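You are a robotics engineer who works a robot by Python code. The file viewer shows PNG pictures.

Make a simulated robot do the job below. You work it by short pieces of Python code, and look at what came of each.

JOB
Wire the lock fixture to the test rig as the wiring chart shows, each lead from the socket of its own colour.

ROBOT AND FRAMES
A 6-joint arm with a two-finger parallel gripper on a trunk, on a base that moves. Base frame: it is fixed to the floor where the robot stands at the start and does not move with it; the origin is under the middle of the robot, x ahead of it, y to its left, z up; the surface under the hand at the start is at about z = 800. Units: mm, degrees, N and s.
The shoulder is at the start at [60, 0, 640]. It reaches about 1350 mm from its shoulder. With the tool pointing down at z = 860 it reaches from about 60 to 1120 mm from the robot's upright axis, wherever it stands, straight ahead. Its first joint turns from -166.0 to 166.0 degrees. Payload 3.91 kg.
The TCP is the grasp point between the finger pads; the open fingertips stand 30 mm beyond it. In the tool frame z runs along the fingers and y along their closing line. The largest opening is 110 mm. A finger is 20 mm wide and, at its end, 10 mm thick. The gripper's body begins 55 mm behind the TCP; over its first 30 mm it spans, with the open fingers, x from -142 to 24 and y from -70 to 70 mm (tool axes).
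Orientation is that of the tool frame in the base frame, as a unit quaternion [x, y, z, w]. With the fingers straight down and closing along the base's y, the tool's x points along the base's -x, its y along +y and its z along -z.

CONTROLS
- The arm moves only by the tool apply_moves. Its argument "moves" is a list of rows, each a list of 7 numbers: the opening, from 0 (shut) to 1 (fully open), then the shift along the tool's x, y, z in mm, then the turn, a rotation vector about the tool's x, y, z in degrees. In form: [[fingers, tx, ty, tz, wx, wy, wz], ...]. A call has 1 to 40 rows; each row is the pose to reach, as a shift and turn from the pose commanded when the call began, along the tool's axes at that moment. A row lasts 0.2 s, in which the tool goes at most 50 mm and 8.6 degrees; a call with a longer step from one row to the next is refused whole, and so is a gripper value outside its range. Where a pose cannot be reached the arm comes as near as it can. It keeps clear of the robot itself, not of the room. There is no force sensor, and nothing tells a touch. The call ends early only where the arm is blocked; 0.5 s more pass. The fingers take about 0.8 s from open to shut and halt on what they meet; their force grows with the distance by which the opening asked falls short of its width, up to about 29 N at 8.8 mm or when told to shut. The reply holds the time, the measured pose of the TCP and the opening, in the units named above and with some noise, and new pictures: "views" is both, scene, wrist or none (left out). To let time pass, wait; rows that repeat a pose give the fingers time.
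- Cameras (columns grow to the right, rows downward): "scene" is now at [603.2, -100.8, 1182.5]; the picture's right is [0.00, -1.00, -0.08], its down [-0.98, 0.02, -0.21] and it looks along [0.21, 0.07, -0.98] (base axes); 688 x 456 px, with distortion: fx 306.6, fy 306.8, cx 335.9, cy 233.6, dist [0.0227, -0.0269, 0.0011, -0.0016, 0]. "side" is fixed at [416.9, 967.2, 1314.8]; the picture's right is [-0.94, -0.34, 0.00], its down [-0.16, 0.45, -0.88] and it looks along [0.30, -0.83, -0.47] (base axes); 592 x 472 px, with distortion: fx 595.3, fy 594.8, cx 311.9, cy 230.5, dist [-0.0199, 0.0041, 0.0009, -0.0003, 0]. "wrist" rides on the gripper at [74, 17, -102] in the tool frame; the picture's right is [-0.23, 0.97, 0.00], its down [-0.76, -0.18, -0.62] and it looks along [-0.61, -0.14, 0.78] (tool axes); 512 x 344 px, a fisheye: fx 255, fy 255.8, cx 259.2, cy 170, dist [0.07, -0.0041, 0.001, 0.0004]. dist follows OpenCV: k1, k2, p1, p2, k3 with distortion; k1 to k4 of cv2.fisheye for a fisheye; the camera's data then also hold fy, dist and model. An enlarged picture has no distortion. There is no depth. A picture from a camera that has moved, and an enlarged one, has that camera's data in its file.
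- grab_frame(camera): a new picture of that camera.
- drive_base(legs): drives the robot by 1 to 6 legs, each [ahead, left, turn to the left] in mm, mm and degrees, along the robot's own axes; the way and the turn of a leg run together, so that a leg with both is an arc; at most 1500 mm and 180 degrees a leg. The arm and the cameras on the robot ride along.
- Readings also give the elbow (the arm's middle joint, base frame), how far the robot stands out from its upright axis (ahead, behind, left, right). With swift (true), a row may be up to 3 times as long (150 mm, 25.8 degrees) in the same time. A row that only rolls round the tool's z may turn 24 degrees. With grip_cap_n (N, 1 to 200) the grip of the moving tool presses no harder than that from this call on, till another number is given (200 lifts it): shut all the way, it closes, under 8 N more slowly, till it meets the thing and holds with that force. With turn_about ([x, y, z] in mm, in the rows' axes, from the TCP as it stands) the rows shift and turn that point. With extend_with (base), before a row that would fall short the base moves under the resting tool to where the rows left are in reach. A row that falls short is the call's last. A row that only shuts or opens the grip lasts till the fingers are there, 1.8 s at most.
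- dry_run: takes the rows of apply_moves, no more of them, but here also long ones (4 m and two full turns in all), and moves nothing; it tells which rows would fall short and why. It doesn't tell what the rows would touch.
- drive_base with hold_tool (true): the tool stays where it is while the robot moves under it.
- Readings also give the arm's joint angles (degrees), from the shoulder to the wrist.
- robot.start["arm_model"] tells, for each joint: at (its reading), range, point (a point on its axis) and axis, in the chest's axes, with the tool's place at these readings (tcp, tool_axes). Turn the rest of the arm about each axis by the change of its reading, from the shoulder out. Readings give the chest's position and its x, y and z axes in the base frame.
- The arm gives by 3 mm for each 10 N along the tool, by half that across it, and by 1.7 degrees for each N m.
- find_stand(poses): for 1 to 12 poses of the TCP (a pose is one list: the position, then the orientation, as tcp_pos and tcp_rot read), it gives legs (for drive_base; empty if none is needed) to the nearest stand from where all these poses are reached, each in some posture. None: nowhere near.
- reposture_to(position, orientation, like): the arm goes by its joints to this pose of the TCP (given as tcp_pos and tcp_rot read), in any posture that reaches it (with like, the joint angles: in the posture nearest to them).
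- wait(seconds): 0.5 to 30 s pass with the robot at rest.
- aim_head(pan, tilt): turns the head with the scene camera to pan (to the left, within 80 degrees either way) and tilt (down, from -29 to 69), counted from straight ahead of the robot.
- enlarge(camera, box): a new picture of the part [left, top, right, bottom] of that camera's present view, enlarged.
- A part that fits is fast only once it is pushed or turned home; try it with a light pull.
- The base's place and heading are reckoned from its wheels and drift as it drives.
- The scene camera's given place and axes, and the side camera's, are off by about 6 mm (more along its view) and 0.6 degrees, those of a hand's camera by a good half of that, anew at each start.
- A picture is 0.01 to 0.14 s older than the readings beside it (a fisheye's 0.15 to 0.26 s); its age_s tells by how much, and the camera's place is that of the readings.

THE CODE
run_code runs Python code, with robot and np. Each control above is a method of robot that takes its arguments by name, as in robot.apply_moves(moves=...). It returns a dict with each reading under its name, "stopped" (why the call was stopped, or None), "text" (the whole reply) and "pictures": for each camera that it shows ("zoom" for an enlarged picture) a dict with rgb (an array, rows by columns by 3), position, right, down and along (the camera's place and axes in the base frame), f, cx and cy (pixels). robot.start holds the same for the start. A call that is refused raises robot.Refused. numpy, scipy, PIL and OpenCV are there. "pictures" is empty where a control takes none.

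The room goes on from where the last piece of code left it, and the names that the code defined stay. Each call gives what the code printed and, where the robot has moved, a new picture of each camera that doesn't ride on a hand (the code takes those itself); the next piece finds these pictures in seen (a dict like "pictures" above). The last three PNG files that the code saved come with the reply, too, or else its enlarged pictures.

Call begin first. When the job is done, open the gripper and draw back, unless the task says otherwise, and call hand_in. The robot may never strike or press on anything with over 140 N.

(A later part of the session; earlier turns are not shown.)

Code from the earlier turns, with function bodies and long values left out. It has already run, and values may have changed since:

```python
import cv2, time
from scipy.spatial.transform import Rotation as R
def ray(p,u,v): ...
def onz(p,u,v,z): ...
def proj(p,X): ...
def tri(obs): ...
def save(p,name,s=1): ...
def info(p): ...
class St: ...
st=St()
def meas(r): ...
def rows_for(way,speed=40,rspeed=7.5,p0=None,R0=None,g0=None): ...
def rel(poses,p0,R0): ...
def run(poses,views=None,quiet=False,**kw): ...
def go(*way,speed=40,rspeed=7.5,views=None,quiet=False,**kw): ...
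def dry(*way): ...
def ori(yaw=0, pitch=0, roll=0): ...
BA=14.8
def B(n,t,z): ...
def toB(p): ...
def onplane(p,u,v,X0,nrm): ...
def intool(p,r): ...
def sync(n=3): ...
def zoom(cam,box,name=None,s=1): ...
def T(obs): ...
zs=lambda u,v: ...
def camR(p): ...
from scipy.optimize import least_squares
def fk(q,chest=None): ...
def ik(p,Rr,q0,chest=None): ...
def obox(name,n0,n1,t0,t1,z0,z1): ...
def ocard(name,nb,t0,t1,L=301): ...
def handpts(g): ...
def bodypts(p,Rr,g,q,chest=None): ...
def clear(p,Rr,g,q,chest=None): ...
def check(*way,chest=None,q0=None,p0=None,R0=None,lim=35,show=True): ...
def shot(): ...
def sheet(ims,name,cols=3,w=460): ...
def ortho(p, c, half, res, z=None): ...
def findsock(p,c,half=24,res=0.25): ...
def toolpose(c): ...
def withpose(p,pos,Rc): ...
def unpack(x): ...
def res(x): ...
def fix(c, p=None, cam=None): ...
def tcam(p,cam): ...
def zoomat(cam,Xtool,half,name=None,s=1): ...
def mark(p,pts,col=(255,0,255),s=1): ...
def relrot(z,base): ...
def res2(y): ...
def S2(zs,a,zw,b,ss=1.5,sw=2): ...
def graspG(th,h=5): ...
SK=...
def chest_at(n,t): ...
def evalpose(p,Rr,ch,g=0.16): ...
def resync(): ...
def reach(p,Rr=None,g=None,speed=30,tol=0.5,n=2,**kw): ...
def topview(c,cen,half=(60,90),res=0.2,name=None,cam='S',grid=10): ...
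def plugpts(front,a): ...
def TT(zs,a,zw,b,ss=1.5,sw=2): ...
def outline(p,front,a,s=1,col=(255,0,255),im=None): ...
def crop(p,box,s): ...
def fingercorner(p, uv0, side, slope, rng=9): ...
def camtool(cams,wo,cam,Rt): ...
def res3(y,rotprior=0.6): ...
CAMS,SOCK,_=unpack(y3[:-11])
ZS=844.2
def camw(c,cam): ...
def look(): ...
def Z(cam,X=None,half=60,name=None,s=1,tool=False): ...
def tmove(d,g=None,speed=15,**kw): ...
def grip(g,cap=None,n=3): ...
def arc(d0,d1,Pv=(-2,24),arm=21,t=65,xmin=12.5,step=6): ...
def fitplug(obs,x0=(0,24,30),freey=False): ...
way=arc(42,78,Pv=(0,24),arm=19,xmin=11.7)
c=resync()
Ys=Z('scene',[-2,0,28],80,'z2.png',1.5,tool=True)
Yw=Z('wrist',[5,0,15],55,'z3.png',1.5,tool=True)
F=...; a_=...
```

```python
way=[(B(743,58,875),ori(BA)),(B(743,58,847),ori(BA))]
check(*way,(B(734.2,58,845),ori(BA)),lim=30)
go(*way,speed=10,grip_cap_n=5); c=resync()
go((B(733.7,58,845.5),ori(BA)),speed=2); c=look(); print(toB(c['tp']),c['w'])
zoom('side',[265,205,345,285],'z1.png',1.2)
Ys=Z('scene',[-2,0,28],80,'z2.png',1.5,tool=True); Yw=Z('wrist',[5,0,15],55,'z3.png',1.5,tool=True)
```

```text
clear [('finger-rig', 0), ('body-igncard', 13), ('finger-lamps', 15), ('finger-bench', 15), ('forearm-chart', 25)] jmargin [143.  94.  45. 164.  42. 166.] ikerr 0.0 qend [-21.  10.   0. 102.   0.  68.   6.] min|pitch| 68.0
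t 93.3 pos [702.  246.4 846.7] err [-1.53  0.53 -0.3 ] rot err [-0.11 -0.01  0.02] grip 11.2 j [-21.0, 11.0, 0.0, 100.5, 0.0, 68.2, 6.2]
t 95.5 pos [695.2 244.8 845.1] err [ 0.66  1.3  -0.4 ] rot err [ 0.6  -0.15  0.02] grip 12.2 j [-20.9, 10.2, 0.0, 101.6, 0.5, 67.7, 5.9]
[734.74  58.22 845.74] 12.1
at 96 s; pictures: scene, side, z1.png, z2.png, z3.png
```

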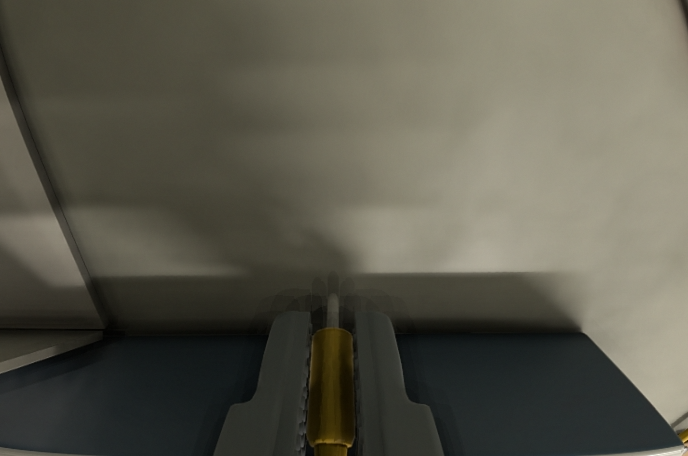

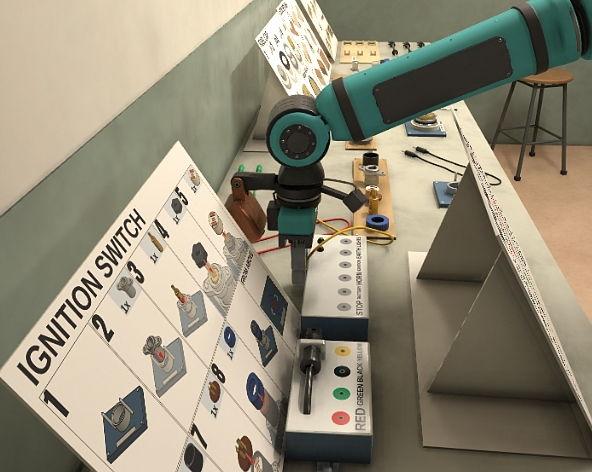

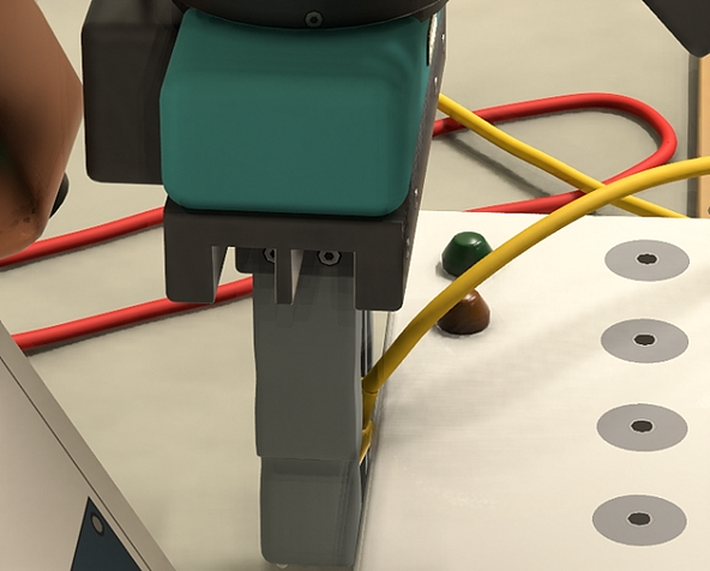

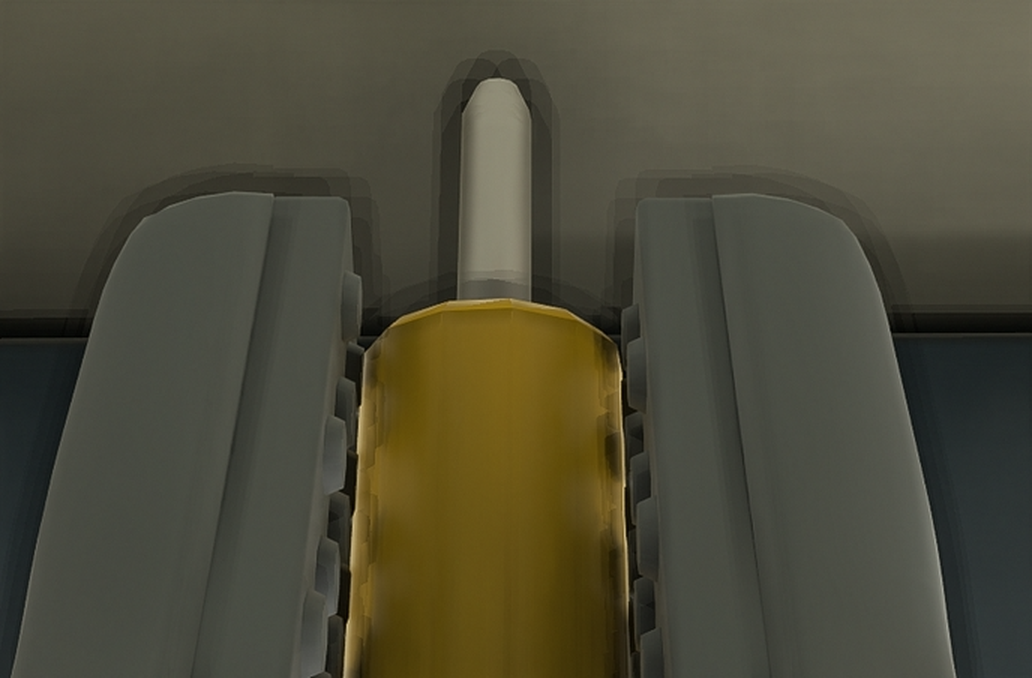

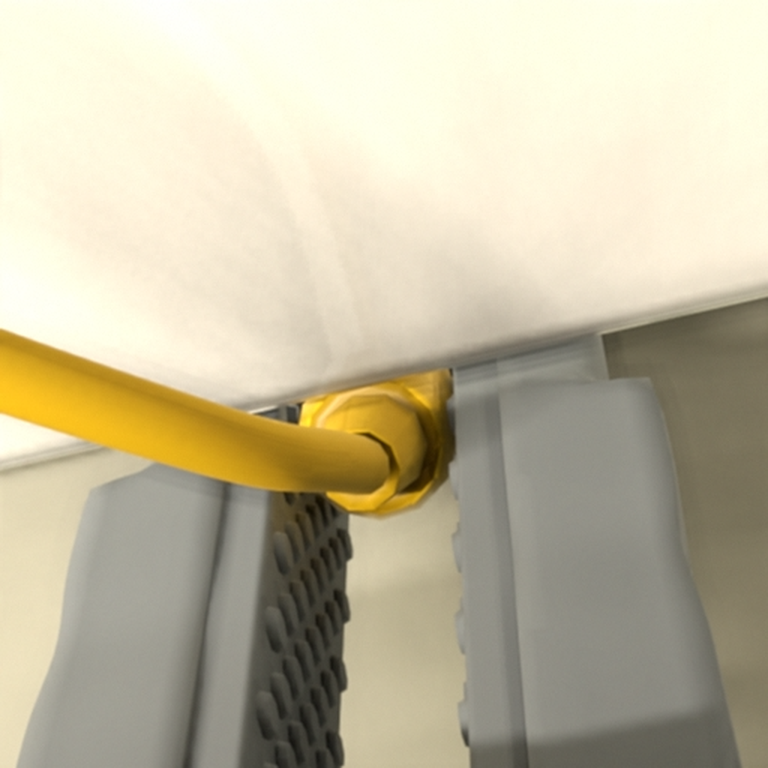

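```python
go((st.p+B(7,0,0),None),speed=4,grip_cap_n=20)
go((st.p+[0,0,70],None),speed=15); c=resync(); print(c['w'])
Ys=Z('scene',[-2,0,25],90,'z2.png',1.5,tool=True); Yw=Z('wrist',[5,0,15],45,'z3.png',1.5,tool=True)
```

```text
t 97.0 pos [702.8 247.  846.5] err [1.49 1.72 1.  ] rot err [ 0.38  0.63 -0.1 ] grip 11.2 j [-20.8, 11.1, 0.0, 100.6, 0.5, 68.5, 5.9]
t 98.6 pos [701.3 246.5 914.9] err [-0.01  1.22 -0.6 ] rot err [ 0.38  0.63 -0.1 ] grip 11.2 j [-20.8, 9.5, 0.0, 95.1, 0.5, 75.5, 5.9]
11.2
at 99 s; pictures: scene, side, z2.png, z3.png
```

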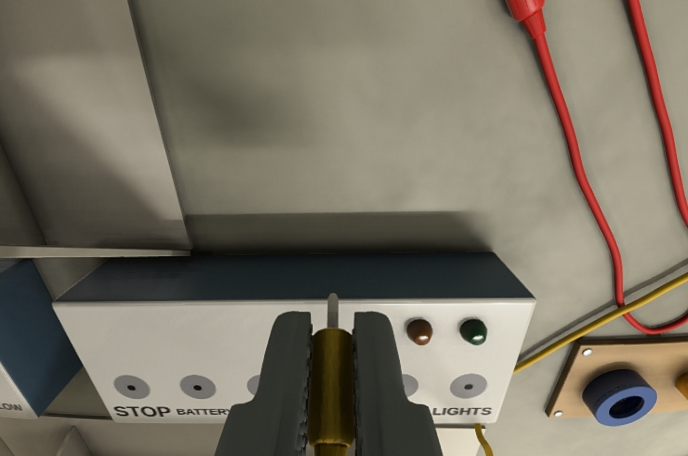

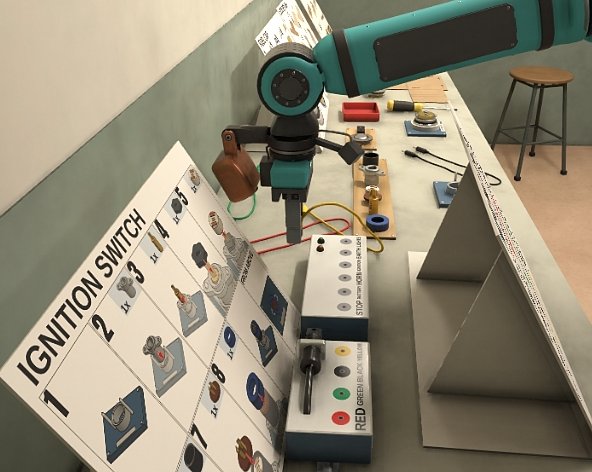

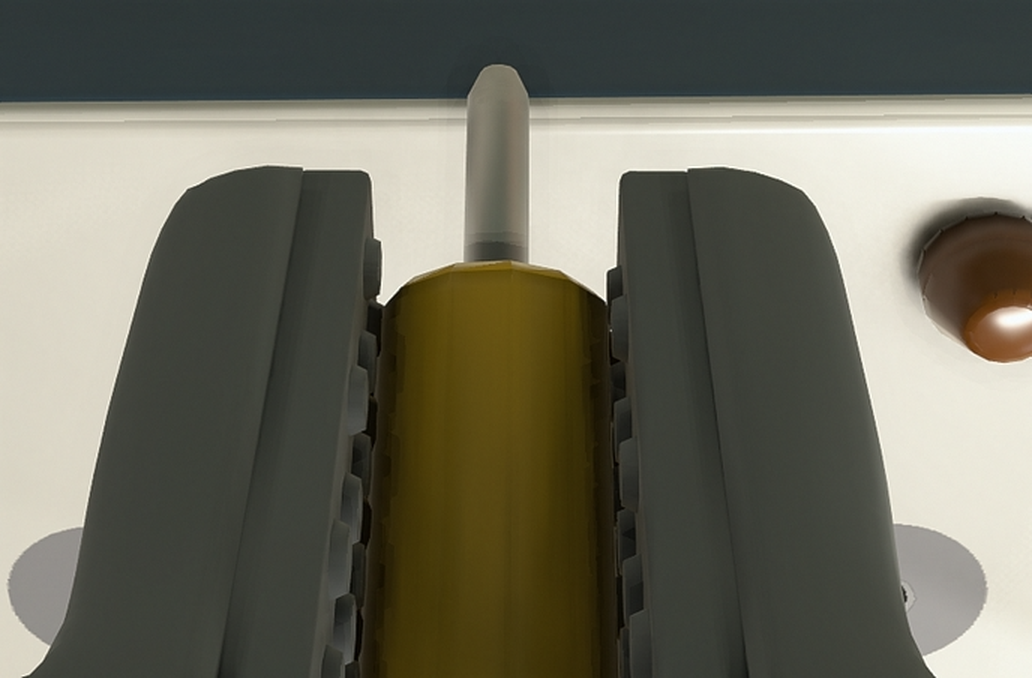

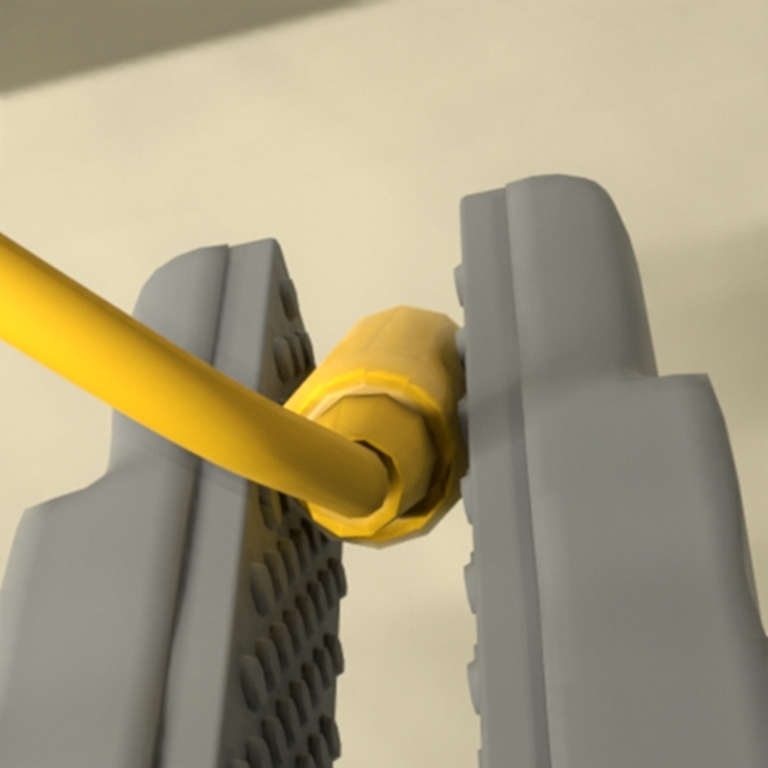

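```python
def fit5(tip,fr,end,wfront,wrear,x0=(0,28,18)):
    obs=[(Ys['tool'],14,tip[0]/1.5,tip[1]/1.5,-0.9),(Ys['tool'],0,fr[0]/1.5,fr[1]/1.5,-5.1)]
    if end: obs.append((Yw['tool'],-36,end[0]/1.5,end[1]/1.5))
    if wfront: obs.append((Yw['tool'],-0.9,wfront[0]/1.5,wfront[1]/1.5,-5.9))
    if wrear: obs.append((Yw['tool'],-26,wrear[0]/1.5,wrear[1]/1.5,5.9))
    F,a=fitplug(obs,x0); st.F,st.a=F,a
    A_=outline(Ys['tool'],F,a,1); B_=cv2.resize(outline(Yw['tool'],F,a,1),(452,452))
    save(np.hstack([A_,B_]),'z1.png'); return F,a
F,a_=fit5((498,64),(498,261),(353,486),(403,306),(380,546))
def insR(psi,a):
    # tool orientation with head toward bench angle psi and plug axis a straight down
    R0=ori(BA+psi); v=R0.apply(a); ax=np.cross(v,[0,0,-1]); return R.from_rotvec(ax/np.linalg.norm(ax)*np.arccos(-v[2]))*R0
def inspose(sock,psi,h):
    Rr=insR(psi,st.a); return B(sock[0],sock[1],ZS+h)-Rr.apply(st.F+14*st.a),Rr
SK.update({k:tuple(toB(SOCK[i])[:2]) for i,k in [(0,'STOP'),(1,'BATTERY'),(3,'IGNITION'),(4,'EARTH')]}); print(SK)
for psi in (-60,-50,-45,-40):
    check(inspose(SK['STOP'],psi,50),inspose(SK['STOP'],psi,-10))
```

```text
front [-2.54 -0.15 27.55] theta 22.6 ay -0.006 res 0.15
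{'STOP': (np.float64(663.5171920607594), np.float64(167.51584010014054)), 'BATTERY': (np.float64(664.2555829670544), np.float64(131.50258959307126)), 'IGNITION': (np.float64(665.7323647796442), np.float64(59.47608857893288)), 'EARTH': (np.float64(666.4707556859391), np.float64(23.46283807186363)), 'R': (659.5, 366.5), 'G': (660.2, 330.7), 'K': (660.9, 294.9), 'Y': (661.6, 259.1)}
clear [('finger-rig', 1), ('forearm-chart', 25), ('body-igncard', 31), ('head-rig', 32)] jmargin [140.  91.  44. 142.  31. 107.] ikerr 0.0 qend [-24.   8.   0. 103.  22.  78.  63.] min|pitch| 77.0
clear [('finger-rig', 1), ('forearm-chart', 29), ('body-igncard', 30), ('head-rig', 32), ('head-igncard', 33)] jmargin [139.  92.  45. 144.  28. 115.] ikerr 0.0 qend [-25.   9.   0. 102.  20.  81.  55.] min|pitch| 77.0
clear [('finger-rig', 1), ('head-igncard', 25), ('forearm-chart', 30), ('body-igncard', 31), ('head-rig', 32)] jmargin [139.  92.  46. 145.  27. 120.] ikerr 0.0 qend [-25.  10.   0. 101.  19.  83.  51.] min|pitch| 78.0
clear [('finger-rig', 1), ('head-igncard', 18), ('forearm-chart', 32), ('body-igncard', 32), ('head-rig', 33)] jmargin [139.  93.  47. 146.  25. 124.] ikerr 0.0 qend [-25.  10.   0. 100.  18.  84.  46.] min|pitch| 78.0
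at 99 s; pictures: z1.png
```

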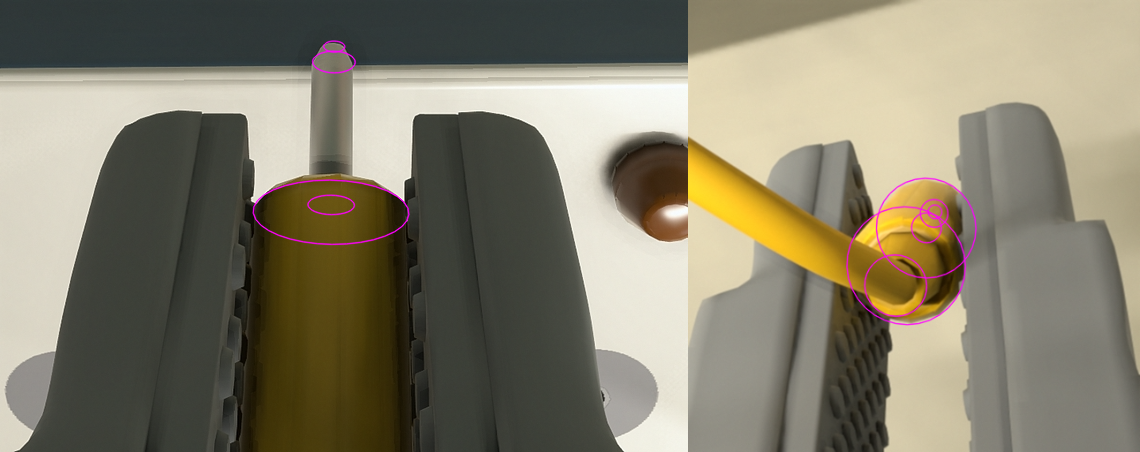

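```python
def sockt(c,sock,show=True):
    # socket centre in the tool frame, from each camera and by stereo
    out={}
    for k in ('S','W'):
        f=findsock(c[k],np.array([sock[0],sock[1],ZS]),half=17)
        if f: out[k]=f
    if show:
        for k,f in out.items(): print(k,f[0],'score %.2f'%f[2])
    return out
PSI=-50
p1,R1=inspose(SK['STOP'],PSI,60); p2,_=inspose(SK['STOP'],PSI,20)
check((p1,R1),(p2,R1))
go((p1,R1),speed=15,rspeed=5); resync(); c=reach(p2,R1,speed=10)
sockt(c,SK['STOP'])
X=B(*SK['STOP'],ZS)
Ys=Z('scene',X+[0,0,12],80); Yw=Z('wrist',X,45)
im=outline(Ys['tool'],st.F,st.a,1.5); save(im,'z2.png'); save(mark(Yw,[X],s=1.5),'z3.png')
```

```text
clear [('finger-rig', 31)] jmargin [139.  92.  48. 144.  27. 115.] ikerr 0.0 qend [-25.   8.   0.  99.  20.  84.  56.] min|pitch| 77.0
t 101.9 pos [607.5 324.5 944.1] err [ 2.08 -2.18 -0.52] rot err [-0.39 -0.33  0.02] grip 11.2 j [-24.8, 7.6, 0.0, 96.0, 19.2, 87.6, 57.3]
at [668.78 161.17 904.6 ] err [-0.   -0.02 -0.02] grip 11.2
S [662.65 168.18 844.2 ] score 0.89
at 105 s; pictures: scene, side, z2.png, z3.png
```

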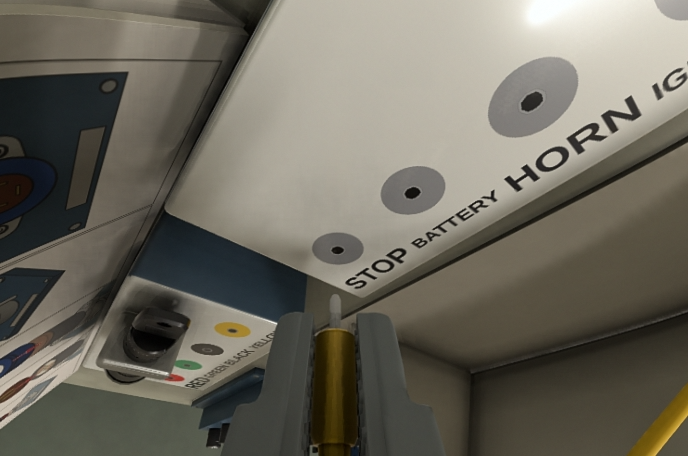

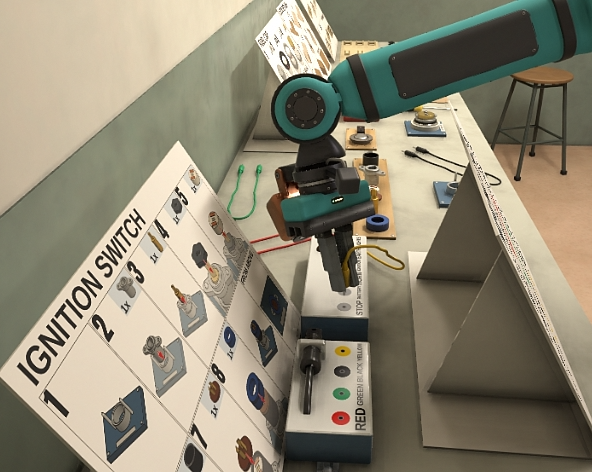

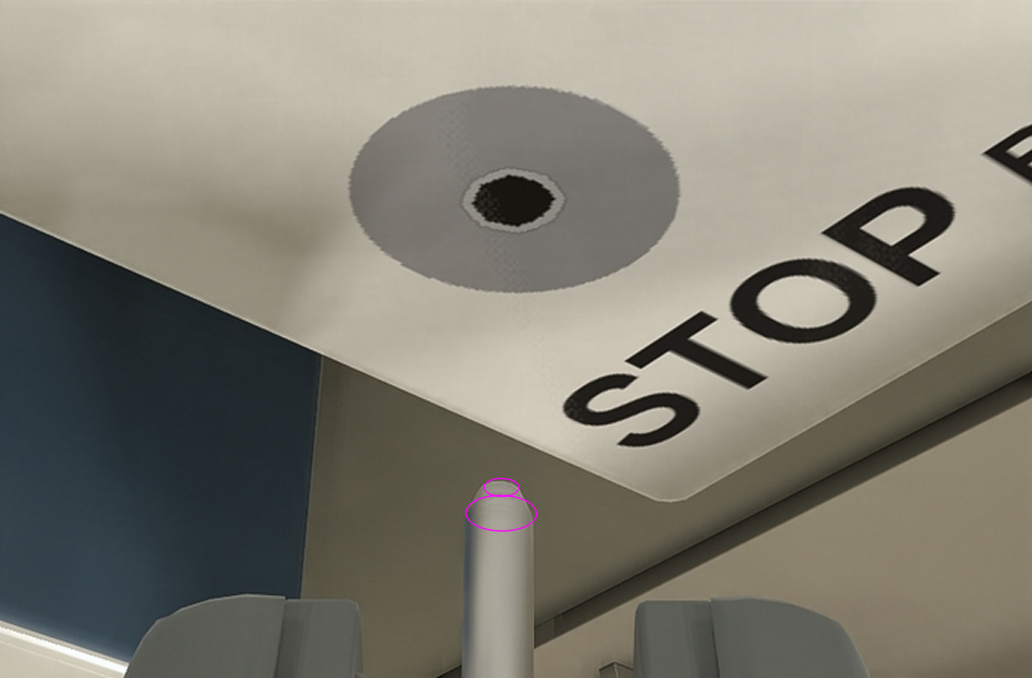

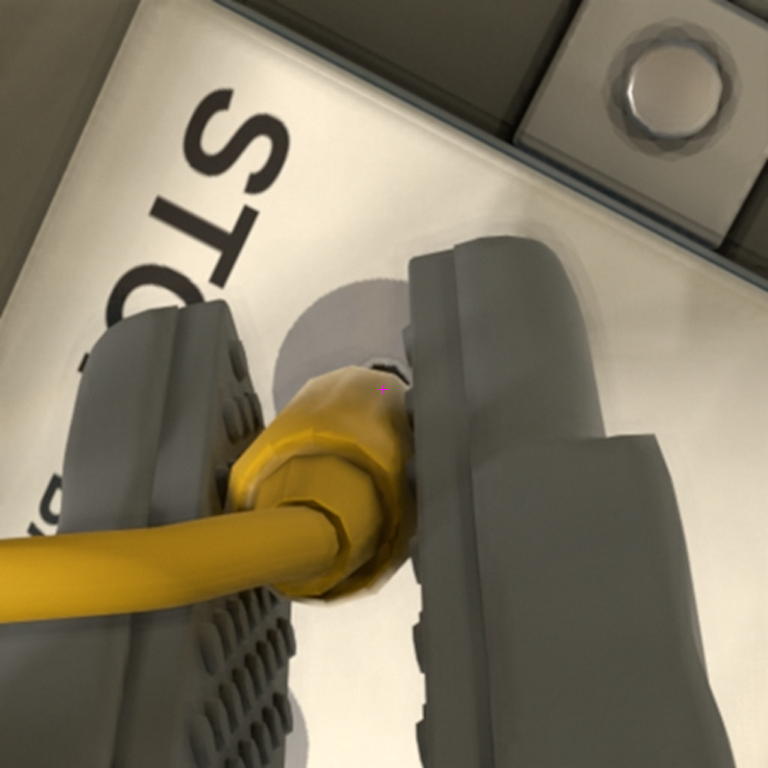

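```python
def fitsock(hole,ringS,ringW,X0,r0=9.3):
    up=st.c['tR'].inv().apply([0,0,1]); x0=st.c['tR'].inv().apply(X0-st.c['tp'])
    def rs(x):
        C=x[:3]; o=[(x[3]-r0)/0.3,((C-x0)@up)/1.5]
        oo,dd=ray(Ys['tool'],hole[0]/1.5,hole[1]/1.5); w=C-oo; o+=list((w-dd*(w@dd))/0.08)
        for p,pts in ((Ys,ringS),(Yw,ringW)):
            for u,v in pts: o.append((np.linalg.norm(onplane(p['tool'],u/1.5,v/1.5,C,up)-C)-x[3])/0.15)
        return o
    s=least_squares(rs,np.r_[x0,r0]); C=s.x[:3]; tip=st.F+14*st.a
    d=st.c['tR'].apply(C-tip); print('socket',toB(st.c['tp']+st.c['tR'].apply(C)),'r %.2f'%s.x[3],'res',np.array(s.fun).round(1),'\ntip->socket (bench)',toB(d)); return d
d=fitsock((513,200),[(350,188),(679,190),(515,86),(515,292)],[(273,390),(300,316),(375,279),(405,280)],X)
```

```text
socket [663.25 167.37 845.18] r 9.43 res [ 0.4  0.7 -1.8  0.6  1.  -0.4  1.2  1.5 -0.7 -1.6 -1.1  0.   1.2] 
tip->socket (bench) [ -0.29  -0.23 -19.01]
at 105 s; pictures: none, as the robot has not moved
```

```python
def wmove(d,g=None,speed=6,**kw): return go((st.p+np.array(d,float),None,g),speed=speed,quiet=True,**kw)
def sview(sock,half=60):
    global Ys,Yw
    c=look(); X=B(sock[0],sock[1],ZS+0.7)
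    Ys=Z('scene',X+[0,0,3],half); Yw=Z('wrist',X,45)
    tip=c['tp']+c['tR'].apply(st.F+14*st.a); print('tip (nominal grasp)',toB(tip),'grip',c['w'])
    save(Ys,'z2.png',1.5); save(Yw,'z3.png',1.5); return X
wmove(d+[0,0,2]); X=sview(SK['STOP'])
```

```text
tip (nominal grasp) [662.41 165.78 846.88] grip 11.2
at 107 s; pictures: scene, side, z2.png, z3.png
```

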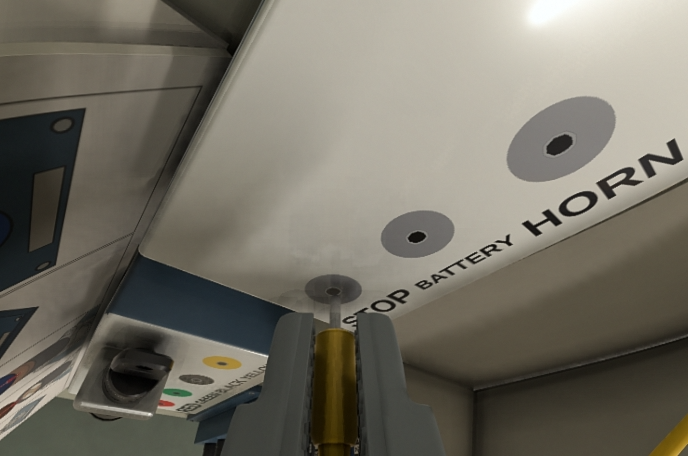

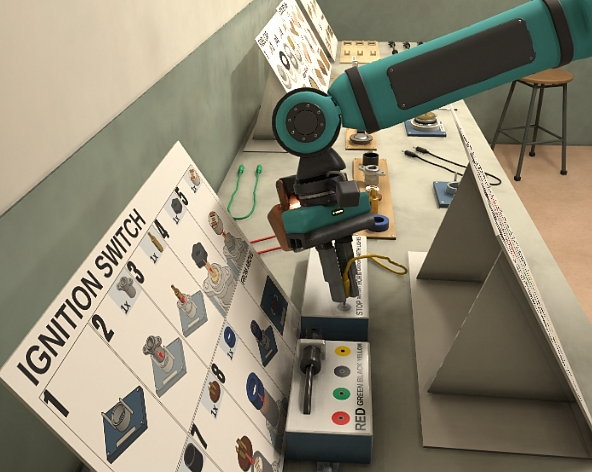

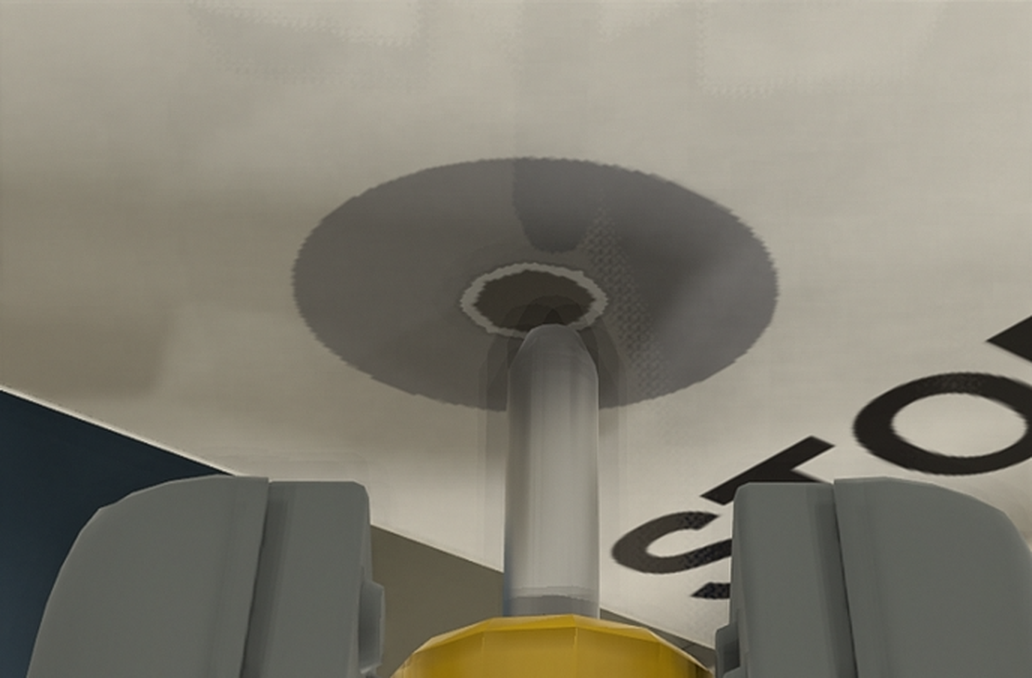

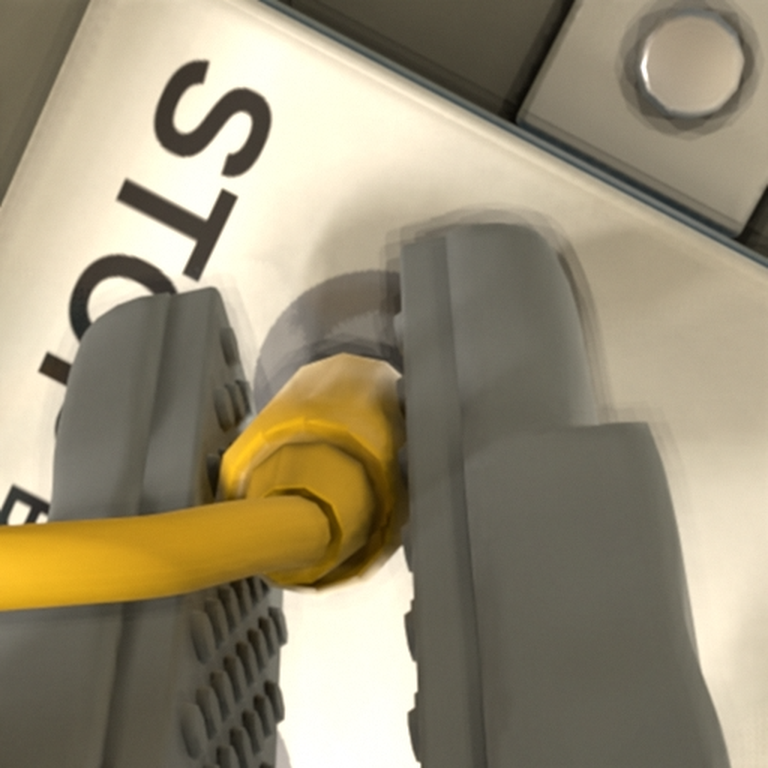

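```python
d=fitsock((534,299),[(292,282),(778,290),(535,157)],[(255,388),(290,303),(380,270)],X,9.45)
print(proj(Ys['tool'],st.F+14*st.a)*1.5)
wmove(d*[1,1,0]+[0,0,-0.5]); X=sview(SK['STOP'])
```

```text
socket [662.8  166.77 845.  ] r 9.49 res [ 0.1  0.1 -1.2  0.8  0.9 -0.3  1.   1.4 -2.5 -0.3  0.9] 
tip->socket (bench) [ 0.39  0.99 -1.88]
[555.37 331.61]
tip (nominal grasp) [663.7  167.36 846.17] grip 11.2
at 108 s; pictures: scene, side, z2.png, z3.png
```

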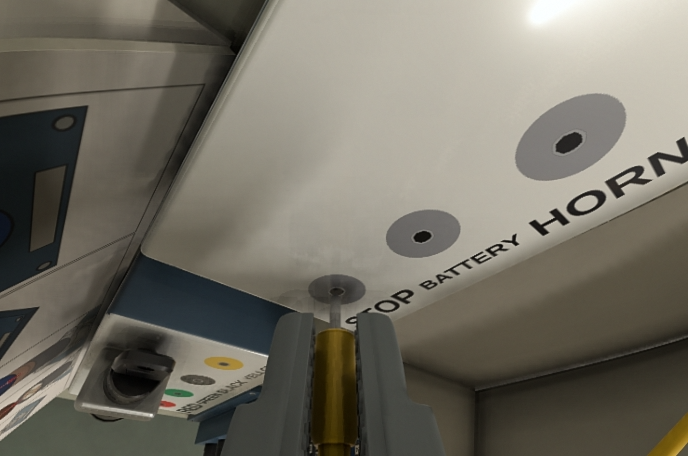

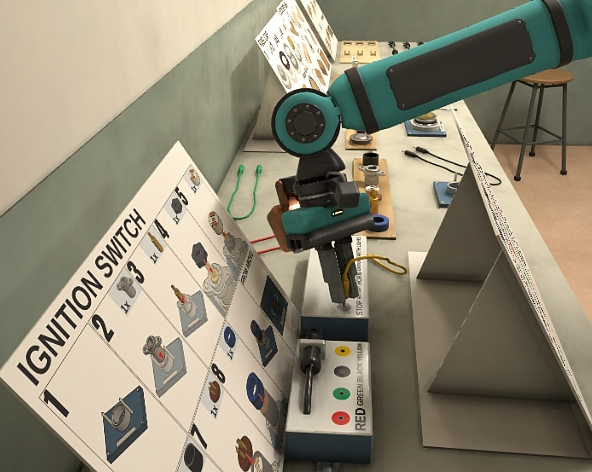

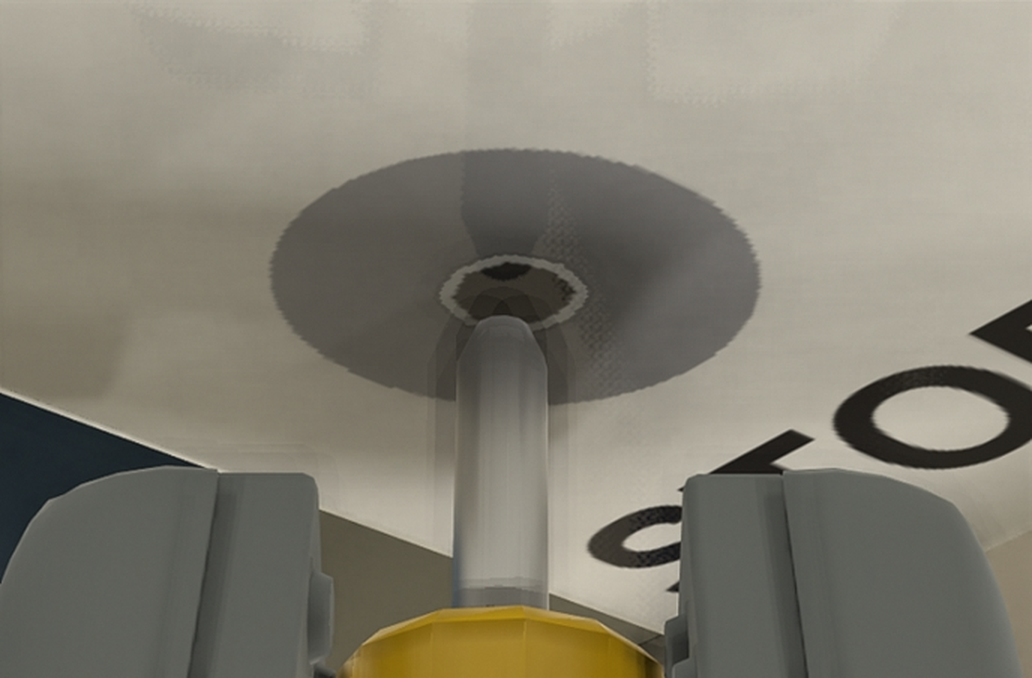

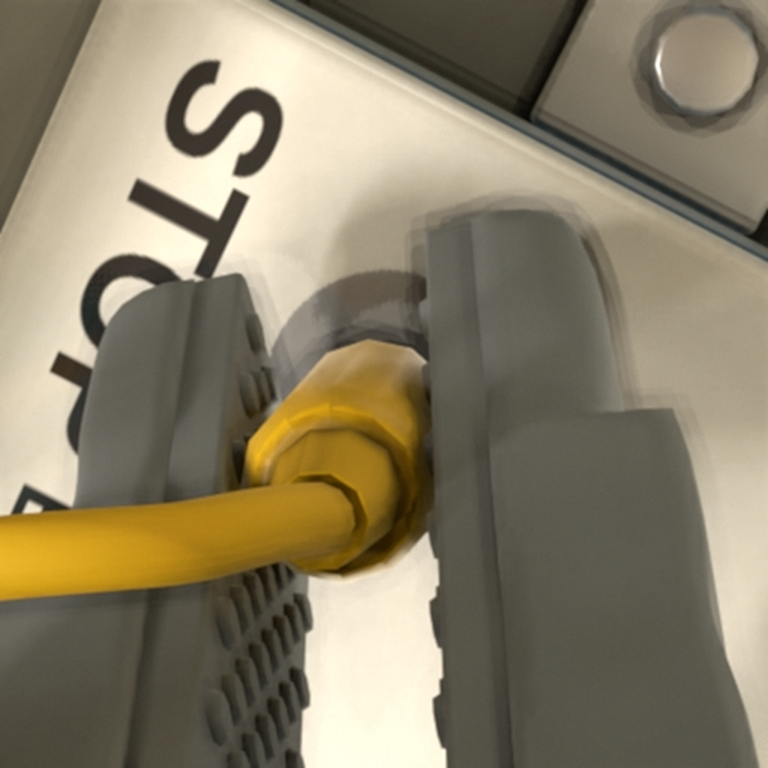

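```python
wmove(st.R.apply([0,-0.3,0])+[0,0,-0.5]); wmove([0,0,-5],speed=1.5); X=sview(SK['STOP'])
```

```text
tip (nominal grasp) [662.74 167.29 841.48] grip 11.2
at 110 s; pictures: scene, side, z2.png, z3.png
```

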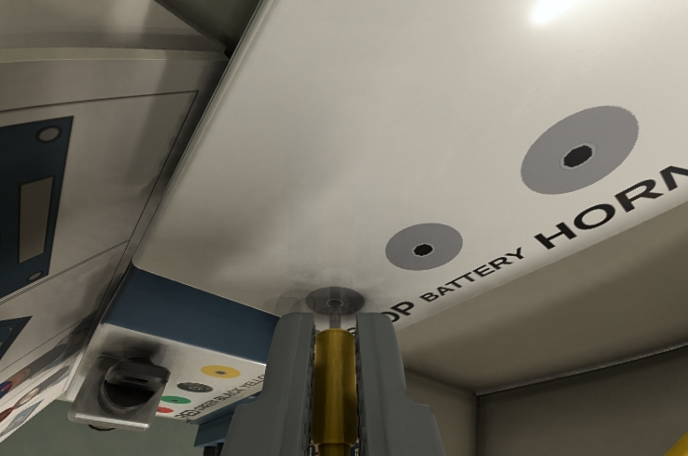

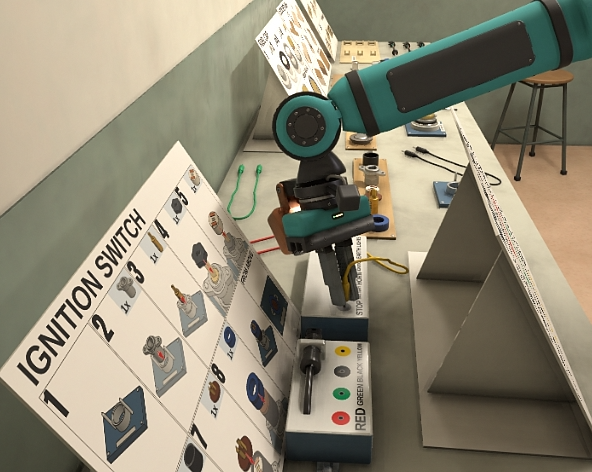

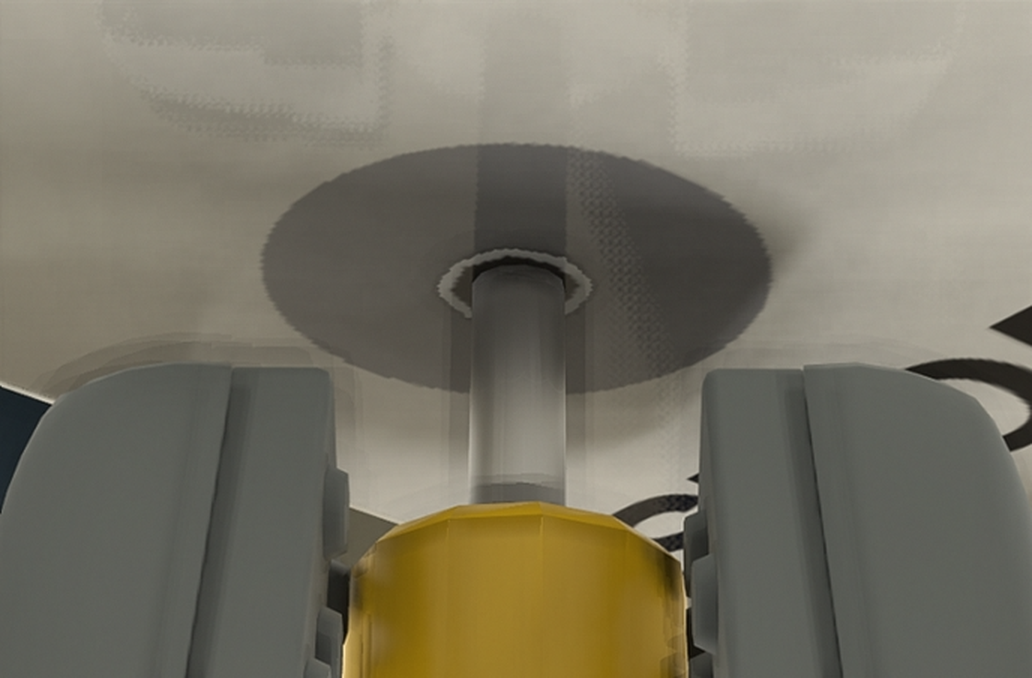

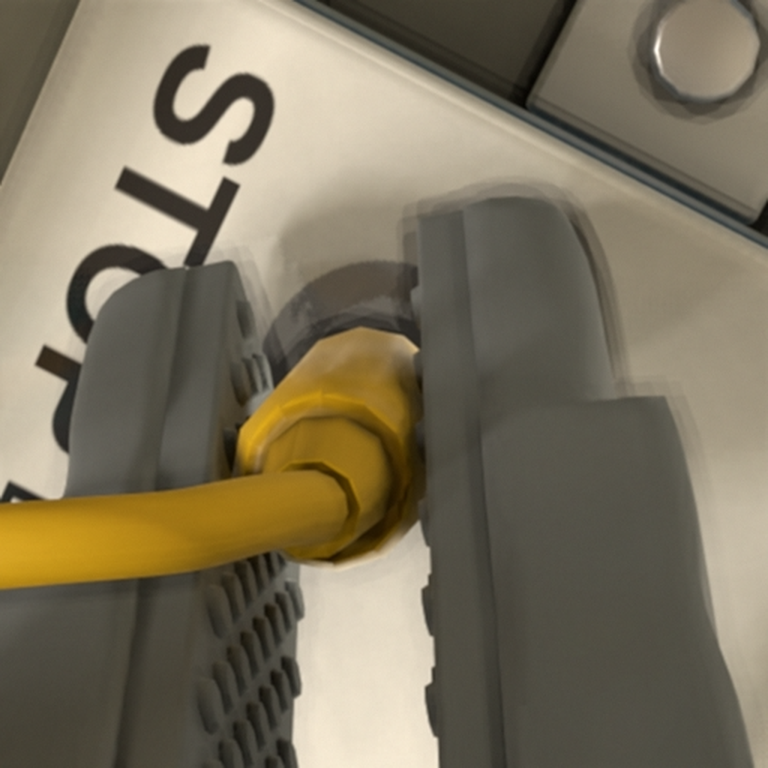

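```python
def fingerlow(c):
    return min((c['tp']+c['tR'].apply([x,y,29.6]))[2] for x in (-9.7,9.7) for y in (-12,12))-ZS-0.6
wmove([0,0,-5.3],speed=1.5,grip_cap_n=29); X=sview(SK['STOP']); print('cmd-true',toB(st.p-st.c['tp']),'finger gap',fingerlow(st.c))
```

```text
tip (nominal grasp) [663.2  167.71 836.32] grip 10.7
cmd-true [-0.08  0.42 -0.41] finger gap 0.8223582228864871
at 112 s; pictures: scene, side, z2.png, z3.png
```

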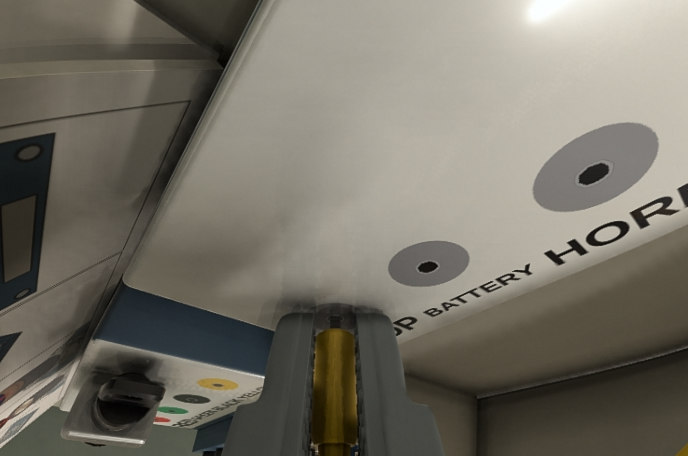

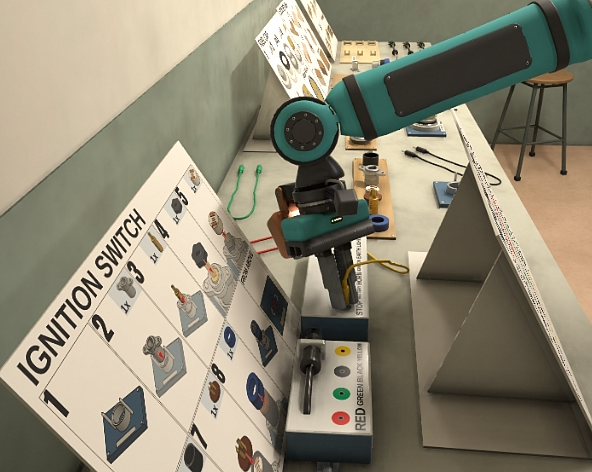

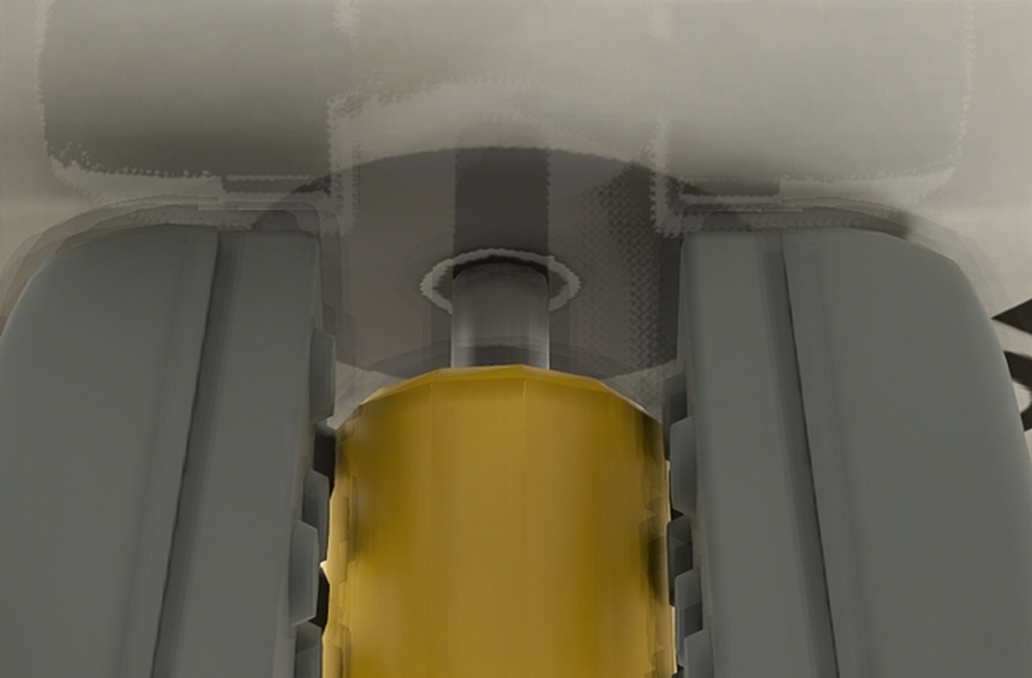

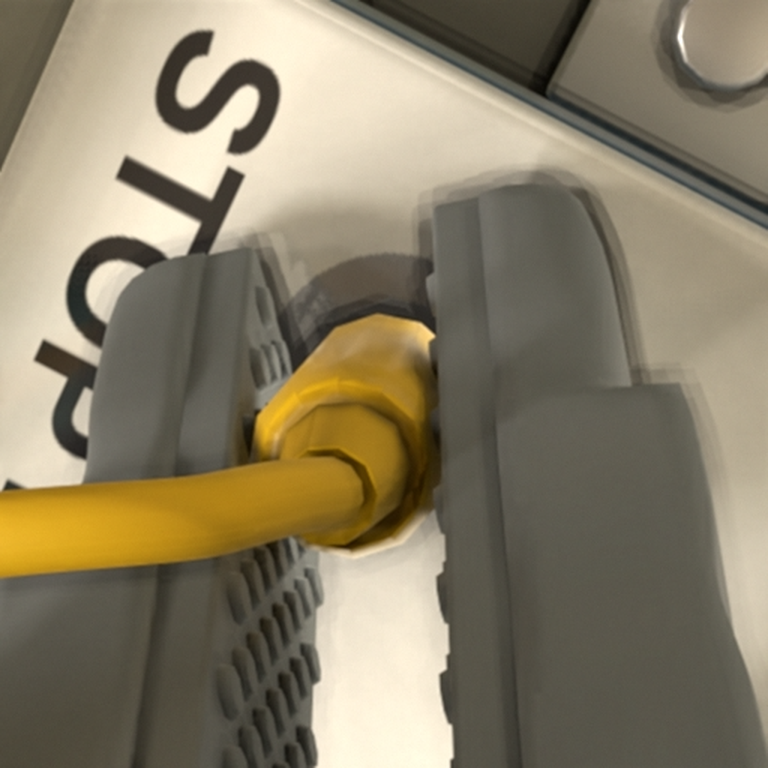

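```python
grip(16/110,n=2); wmove([0,0,9],speed=4); X=sview(SK['STOP'],80); save(Ys,'z1.png',1)
grip(0,29,5); X=sview(SK['STOP'],80); print('cmd-true',toB(st.p-st.c['tp']),'finger gap',fingerlow(st.c))
```

```text
grip 15.6
tip (nominal grasp) [662.5  167.21 844.2 ] grip 16.2
grip 10.9
tip (nominal grasp) [662.9  167.49 844.14] grip 10.9
cmd-true [0.44 0.72 0.75] finger gap 8.588660537476267
at 116 s; pictures: scene, side, z1.png, z2.png, z3.png
```

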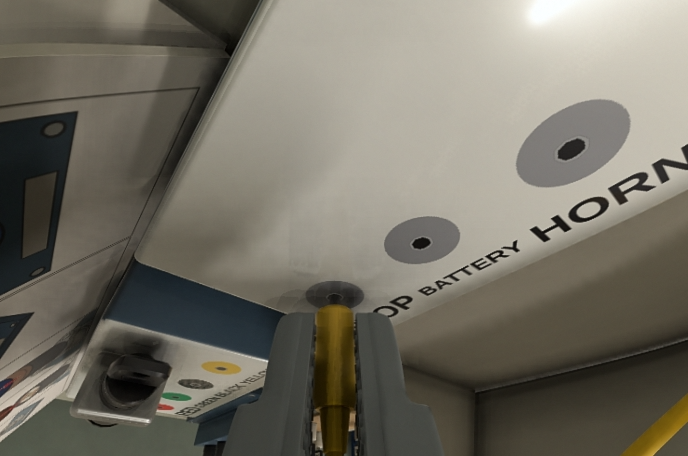

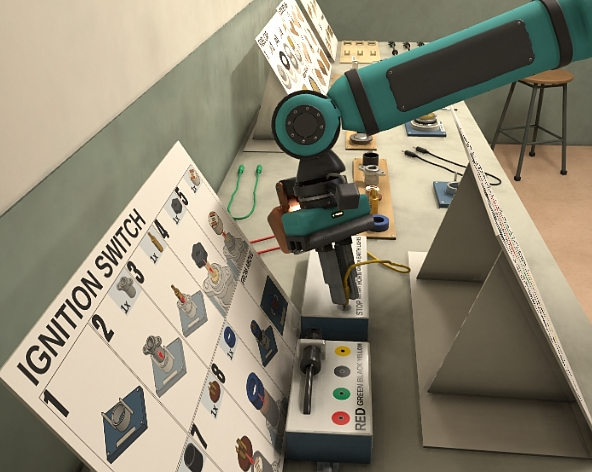

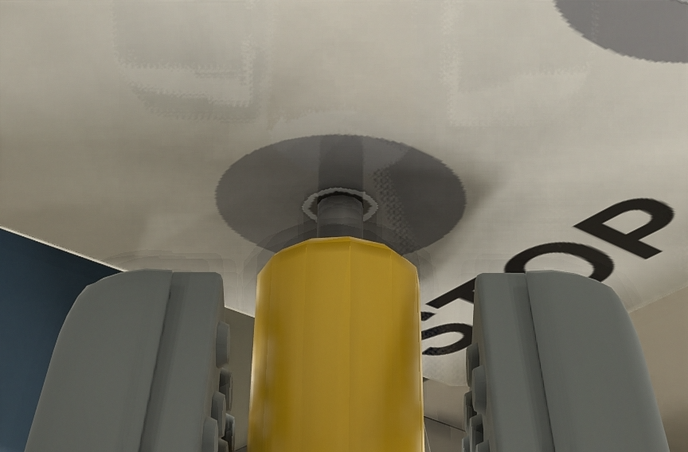

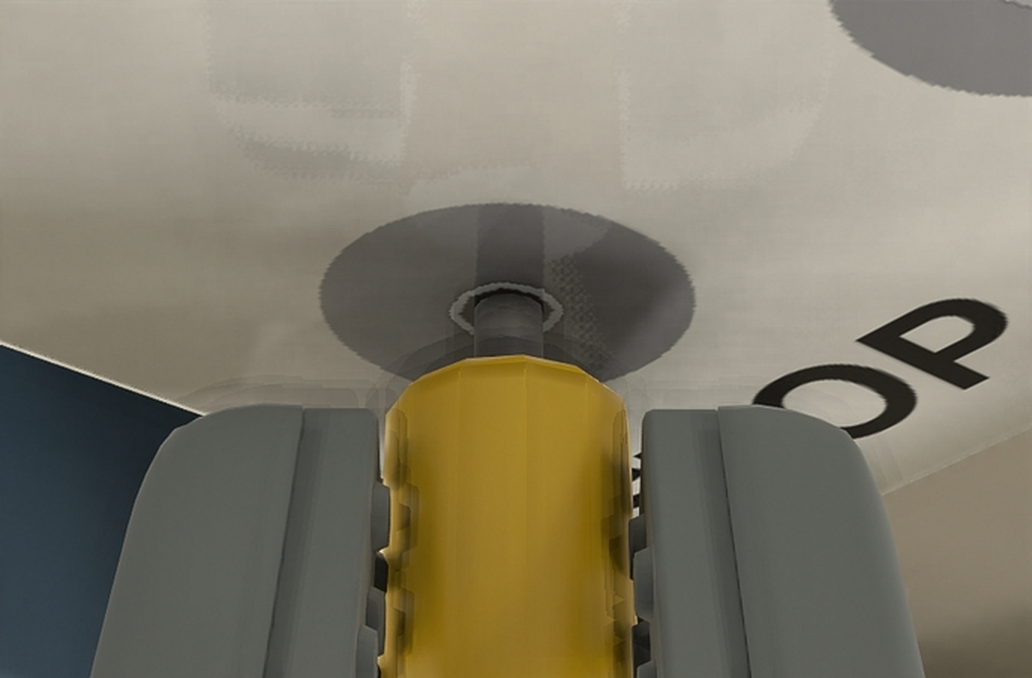

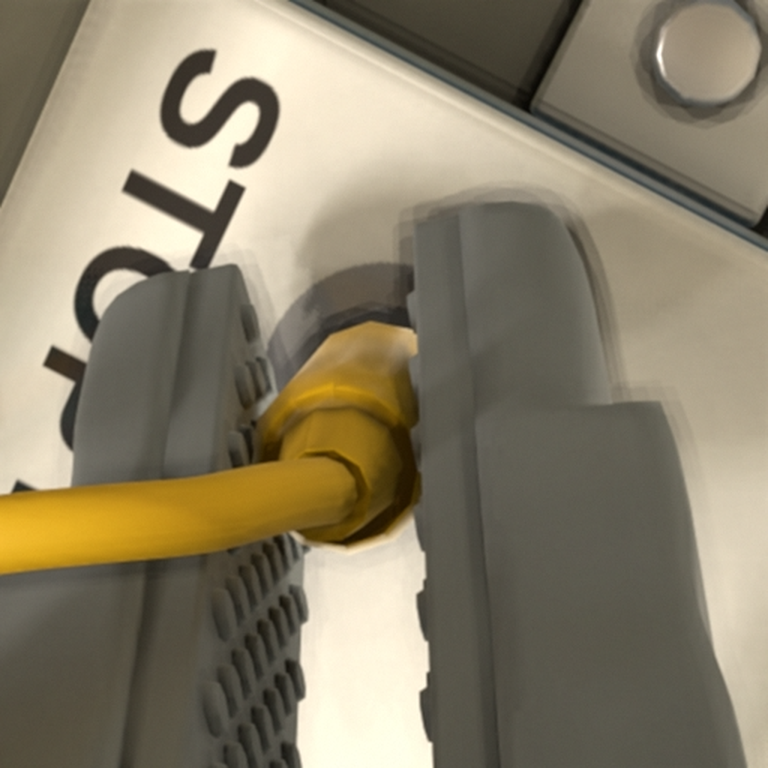

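```python
def pushsteps(sock,steps):
    ims=[]
    for s in steps:
        wmove([0,0,-s],speed=1.5); c=look(); z=Z('scene',B(sock[0],sock[1],ZS+3),50)
        print('step',s,'cmd-true',toB(st.p-c['tp']),'finger gap %.1f'%fingerlow(c),c['w']); ims.append(z['rgb'])
    sheet(ims,'z1.png',2,560)
pushsteps(SK['STOP'],[3,2,2,2])
```

```text
step 3 cmd-true [ 0.23  0.72 -1.98] finger gap 8.3 10.9
step 2 cmd-true [ 0.68  1.04 -3.37] finger gap 7.7 10.9
step 2 cmd-true [ 0.6   1.22 -2.24] finger gap 4.6 10.9
step 2 cmd-true [ 0.2   0.95 -2.13] finger gap 2.5 10.9
at 121 s; pictures: scene, side, z1.png
```

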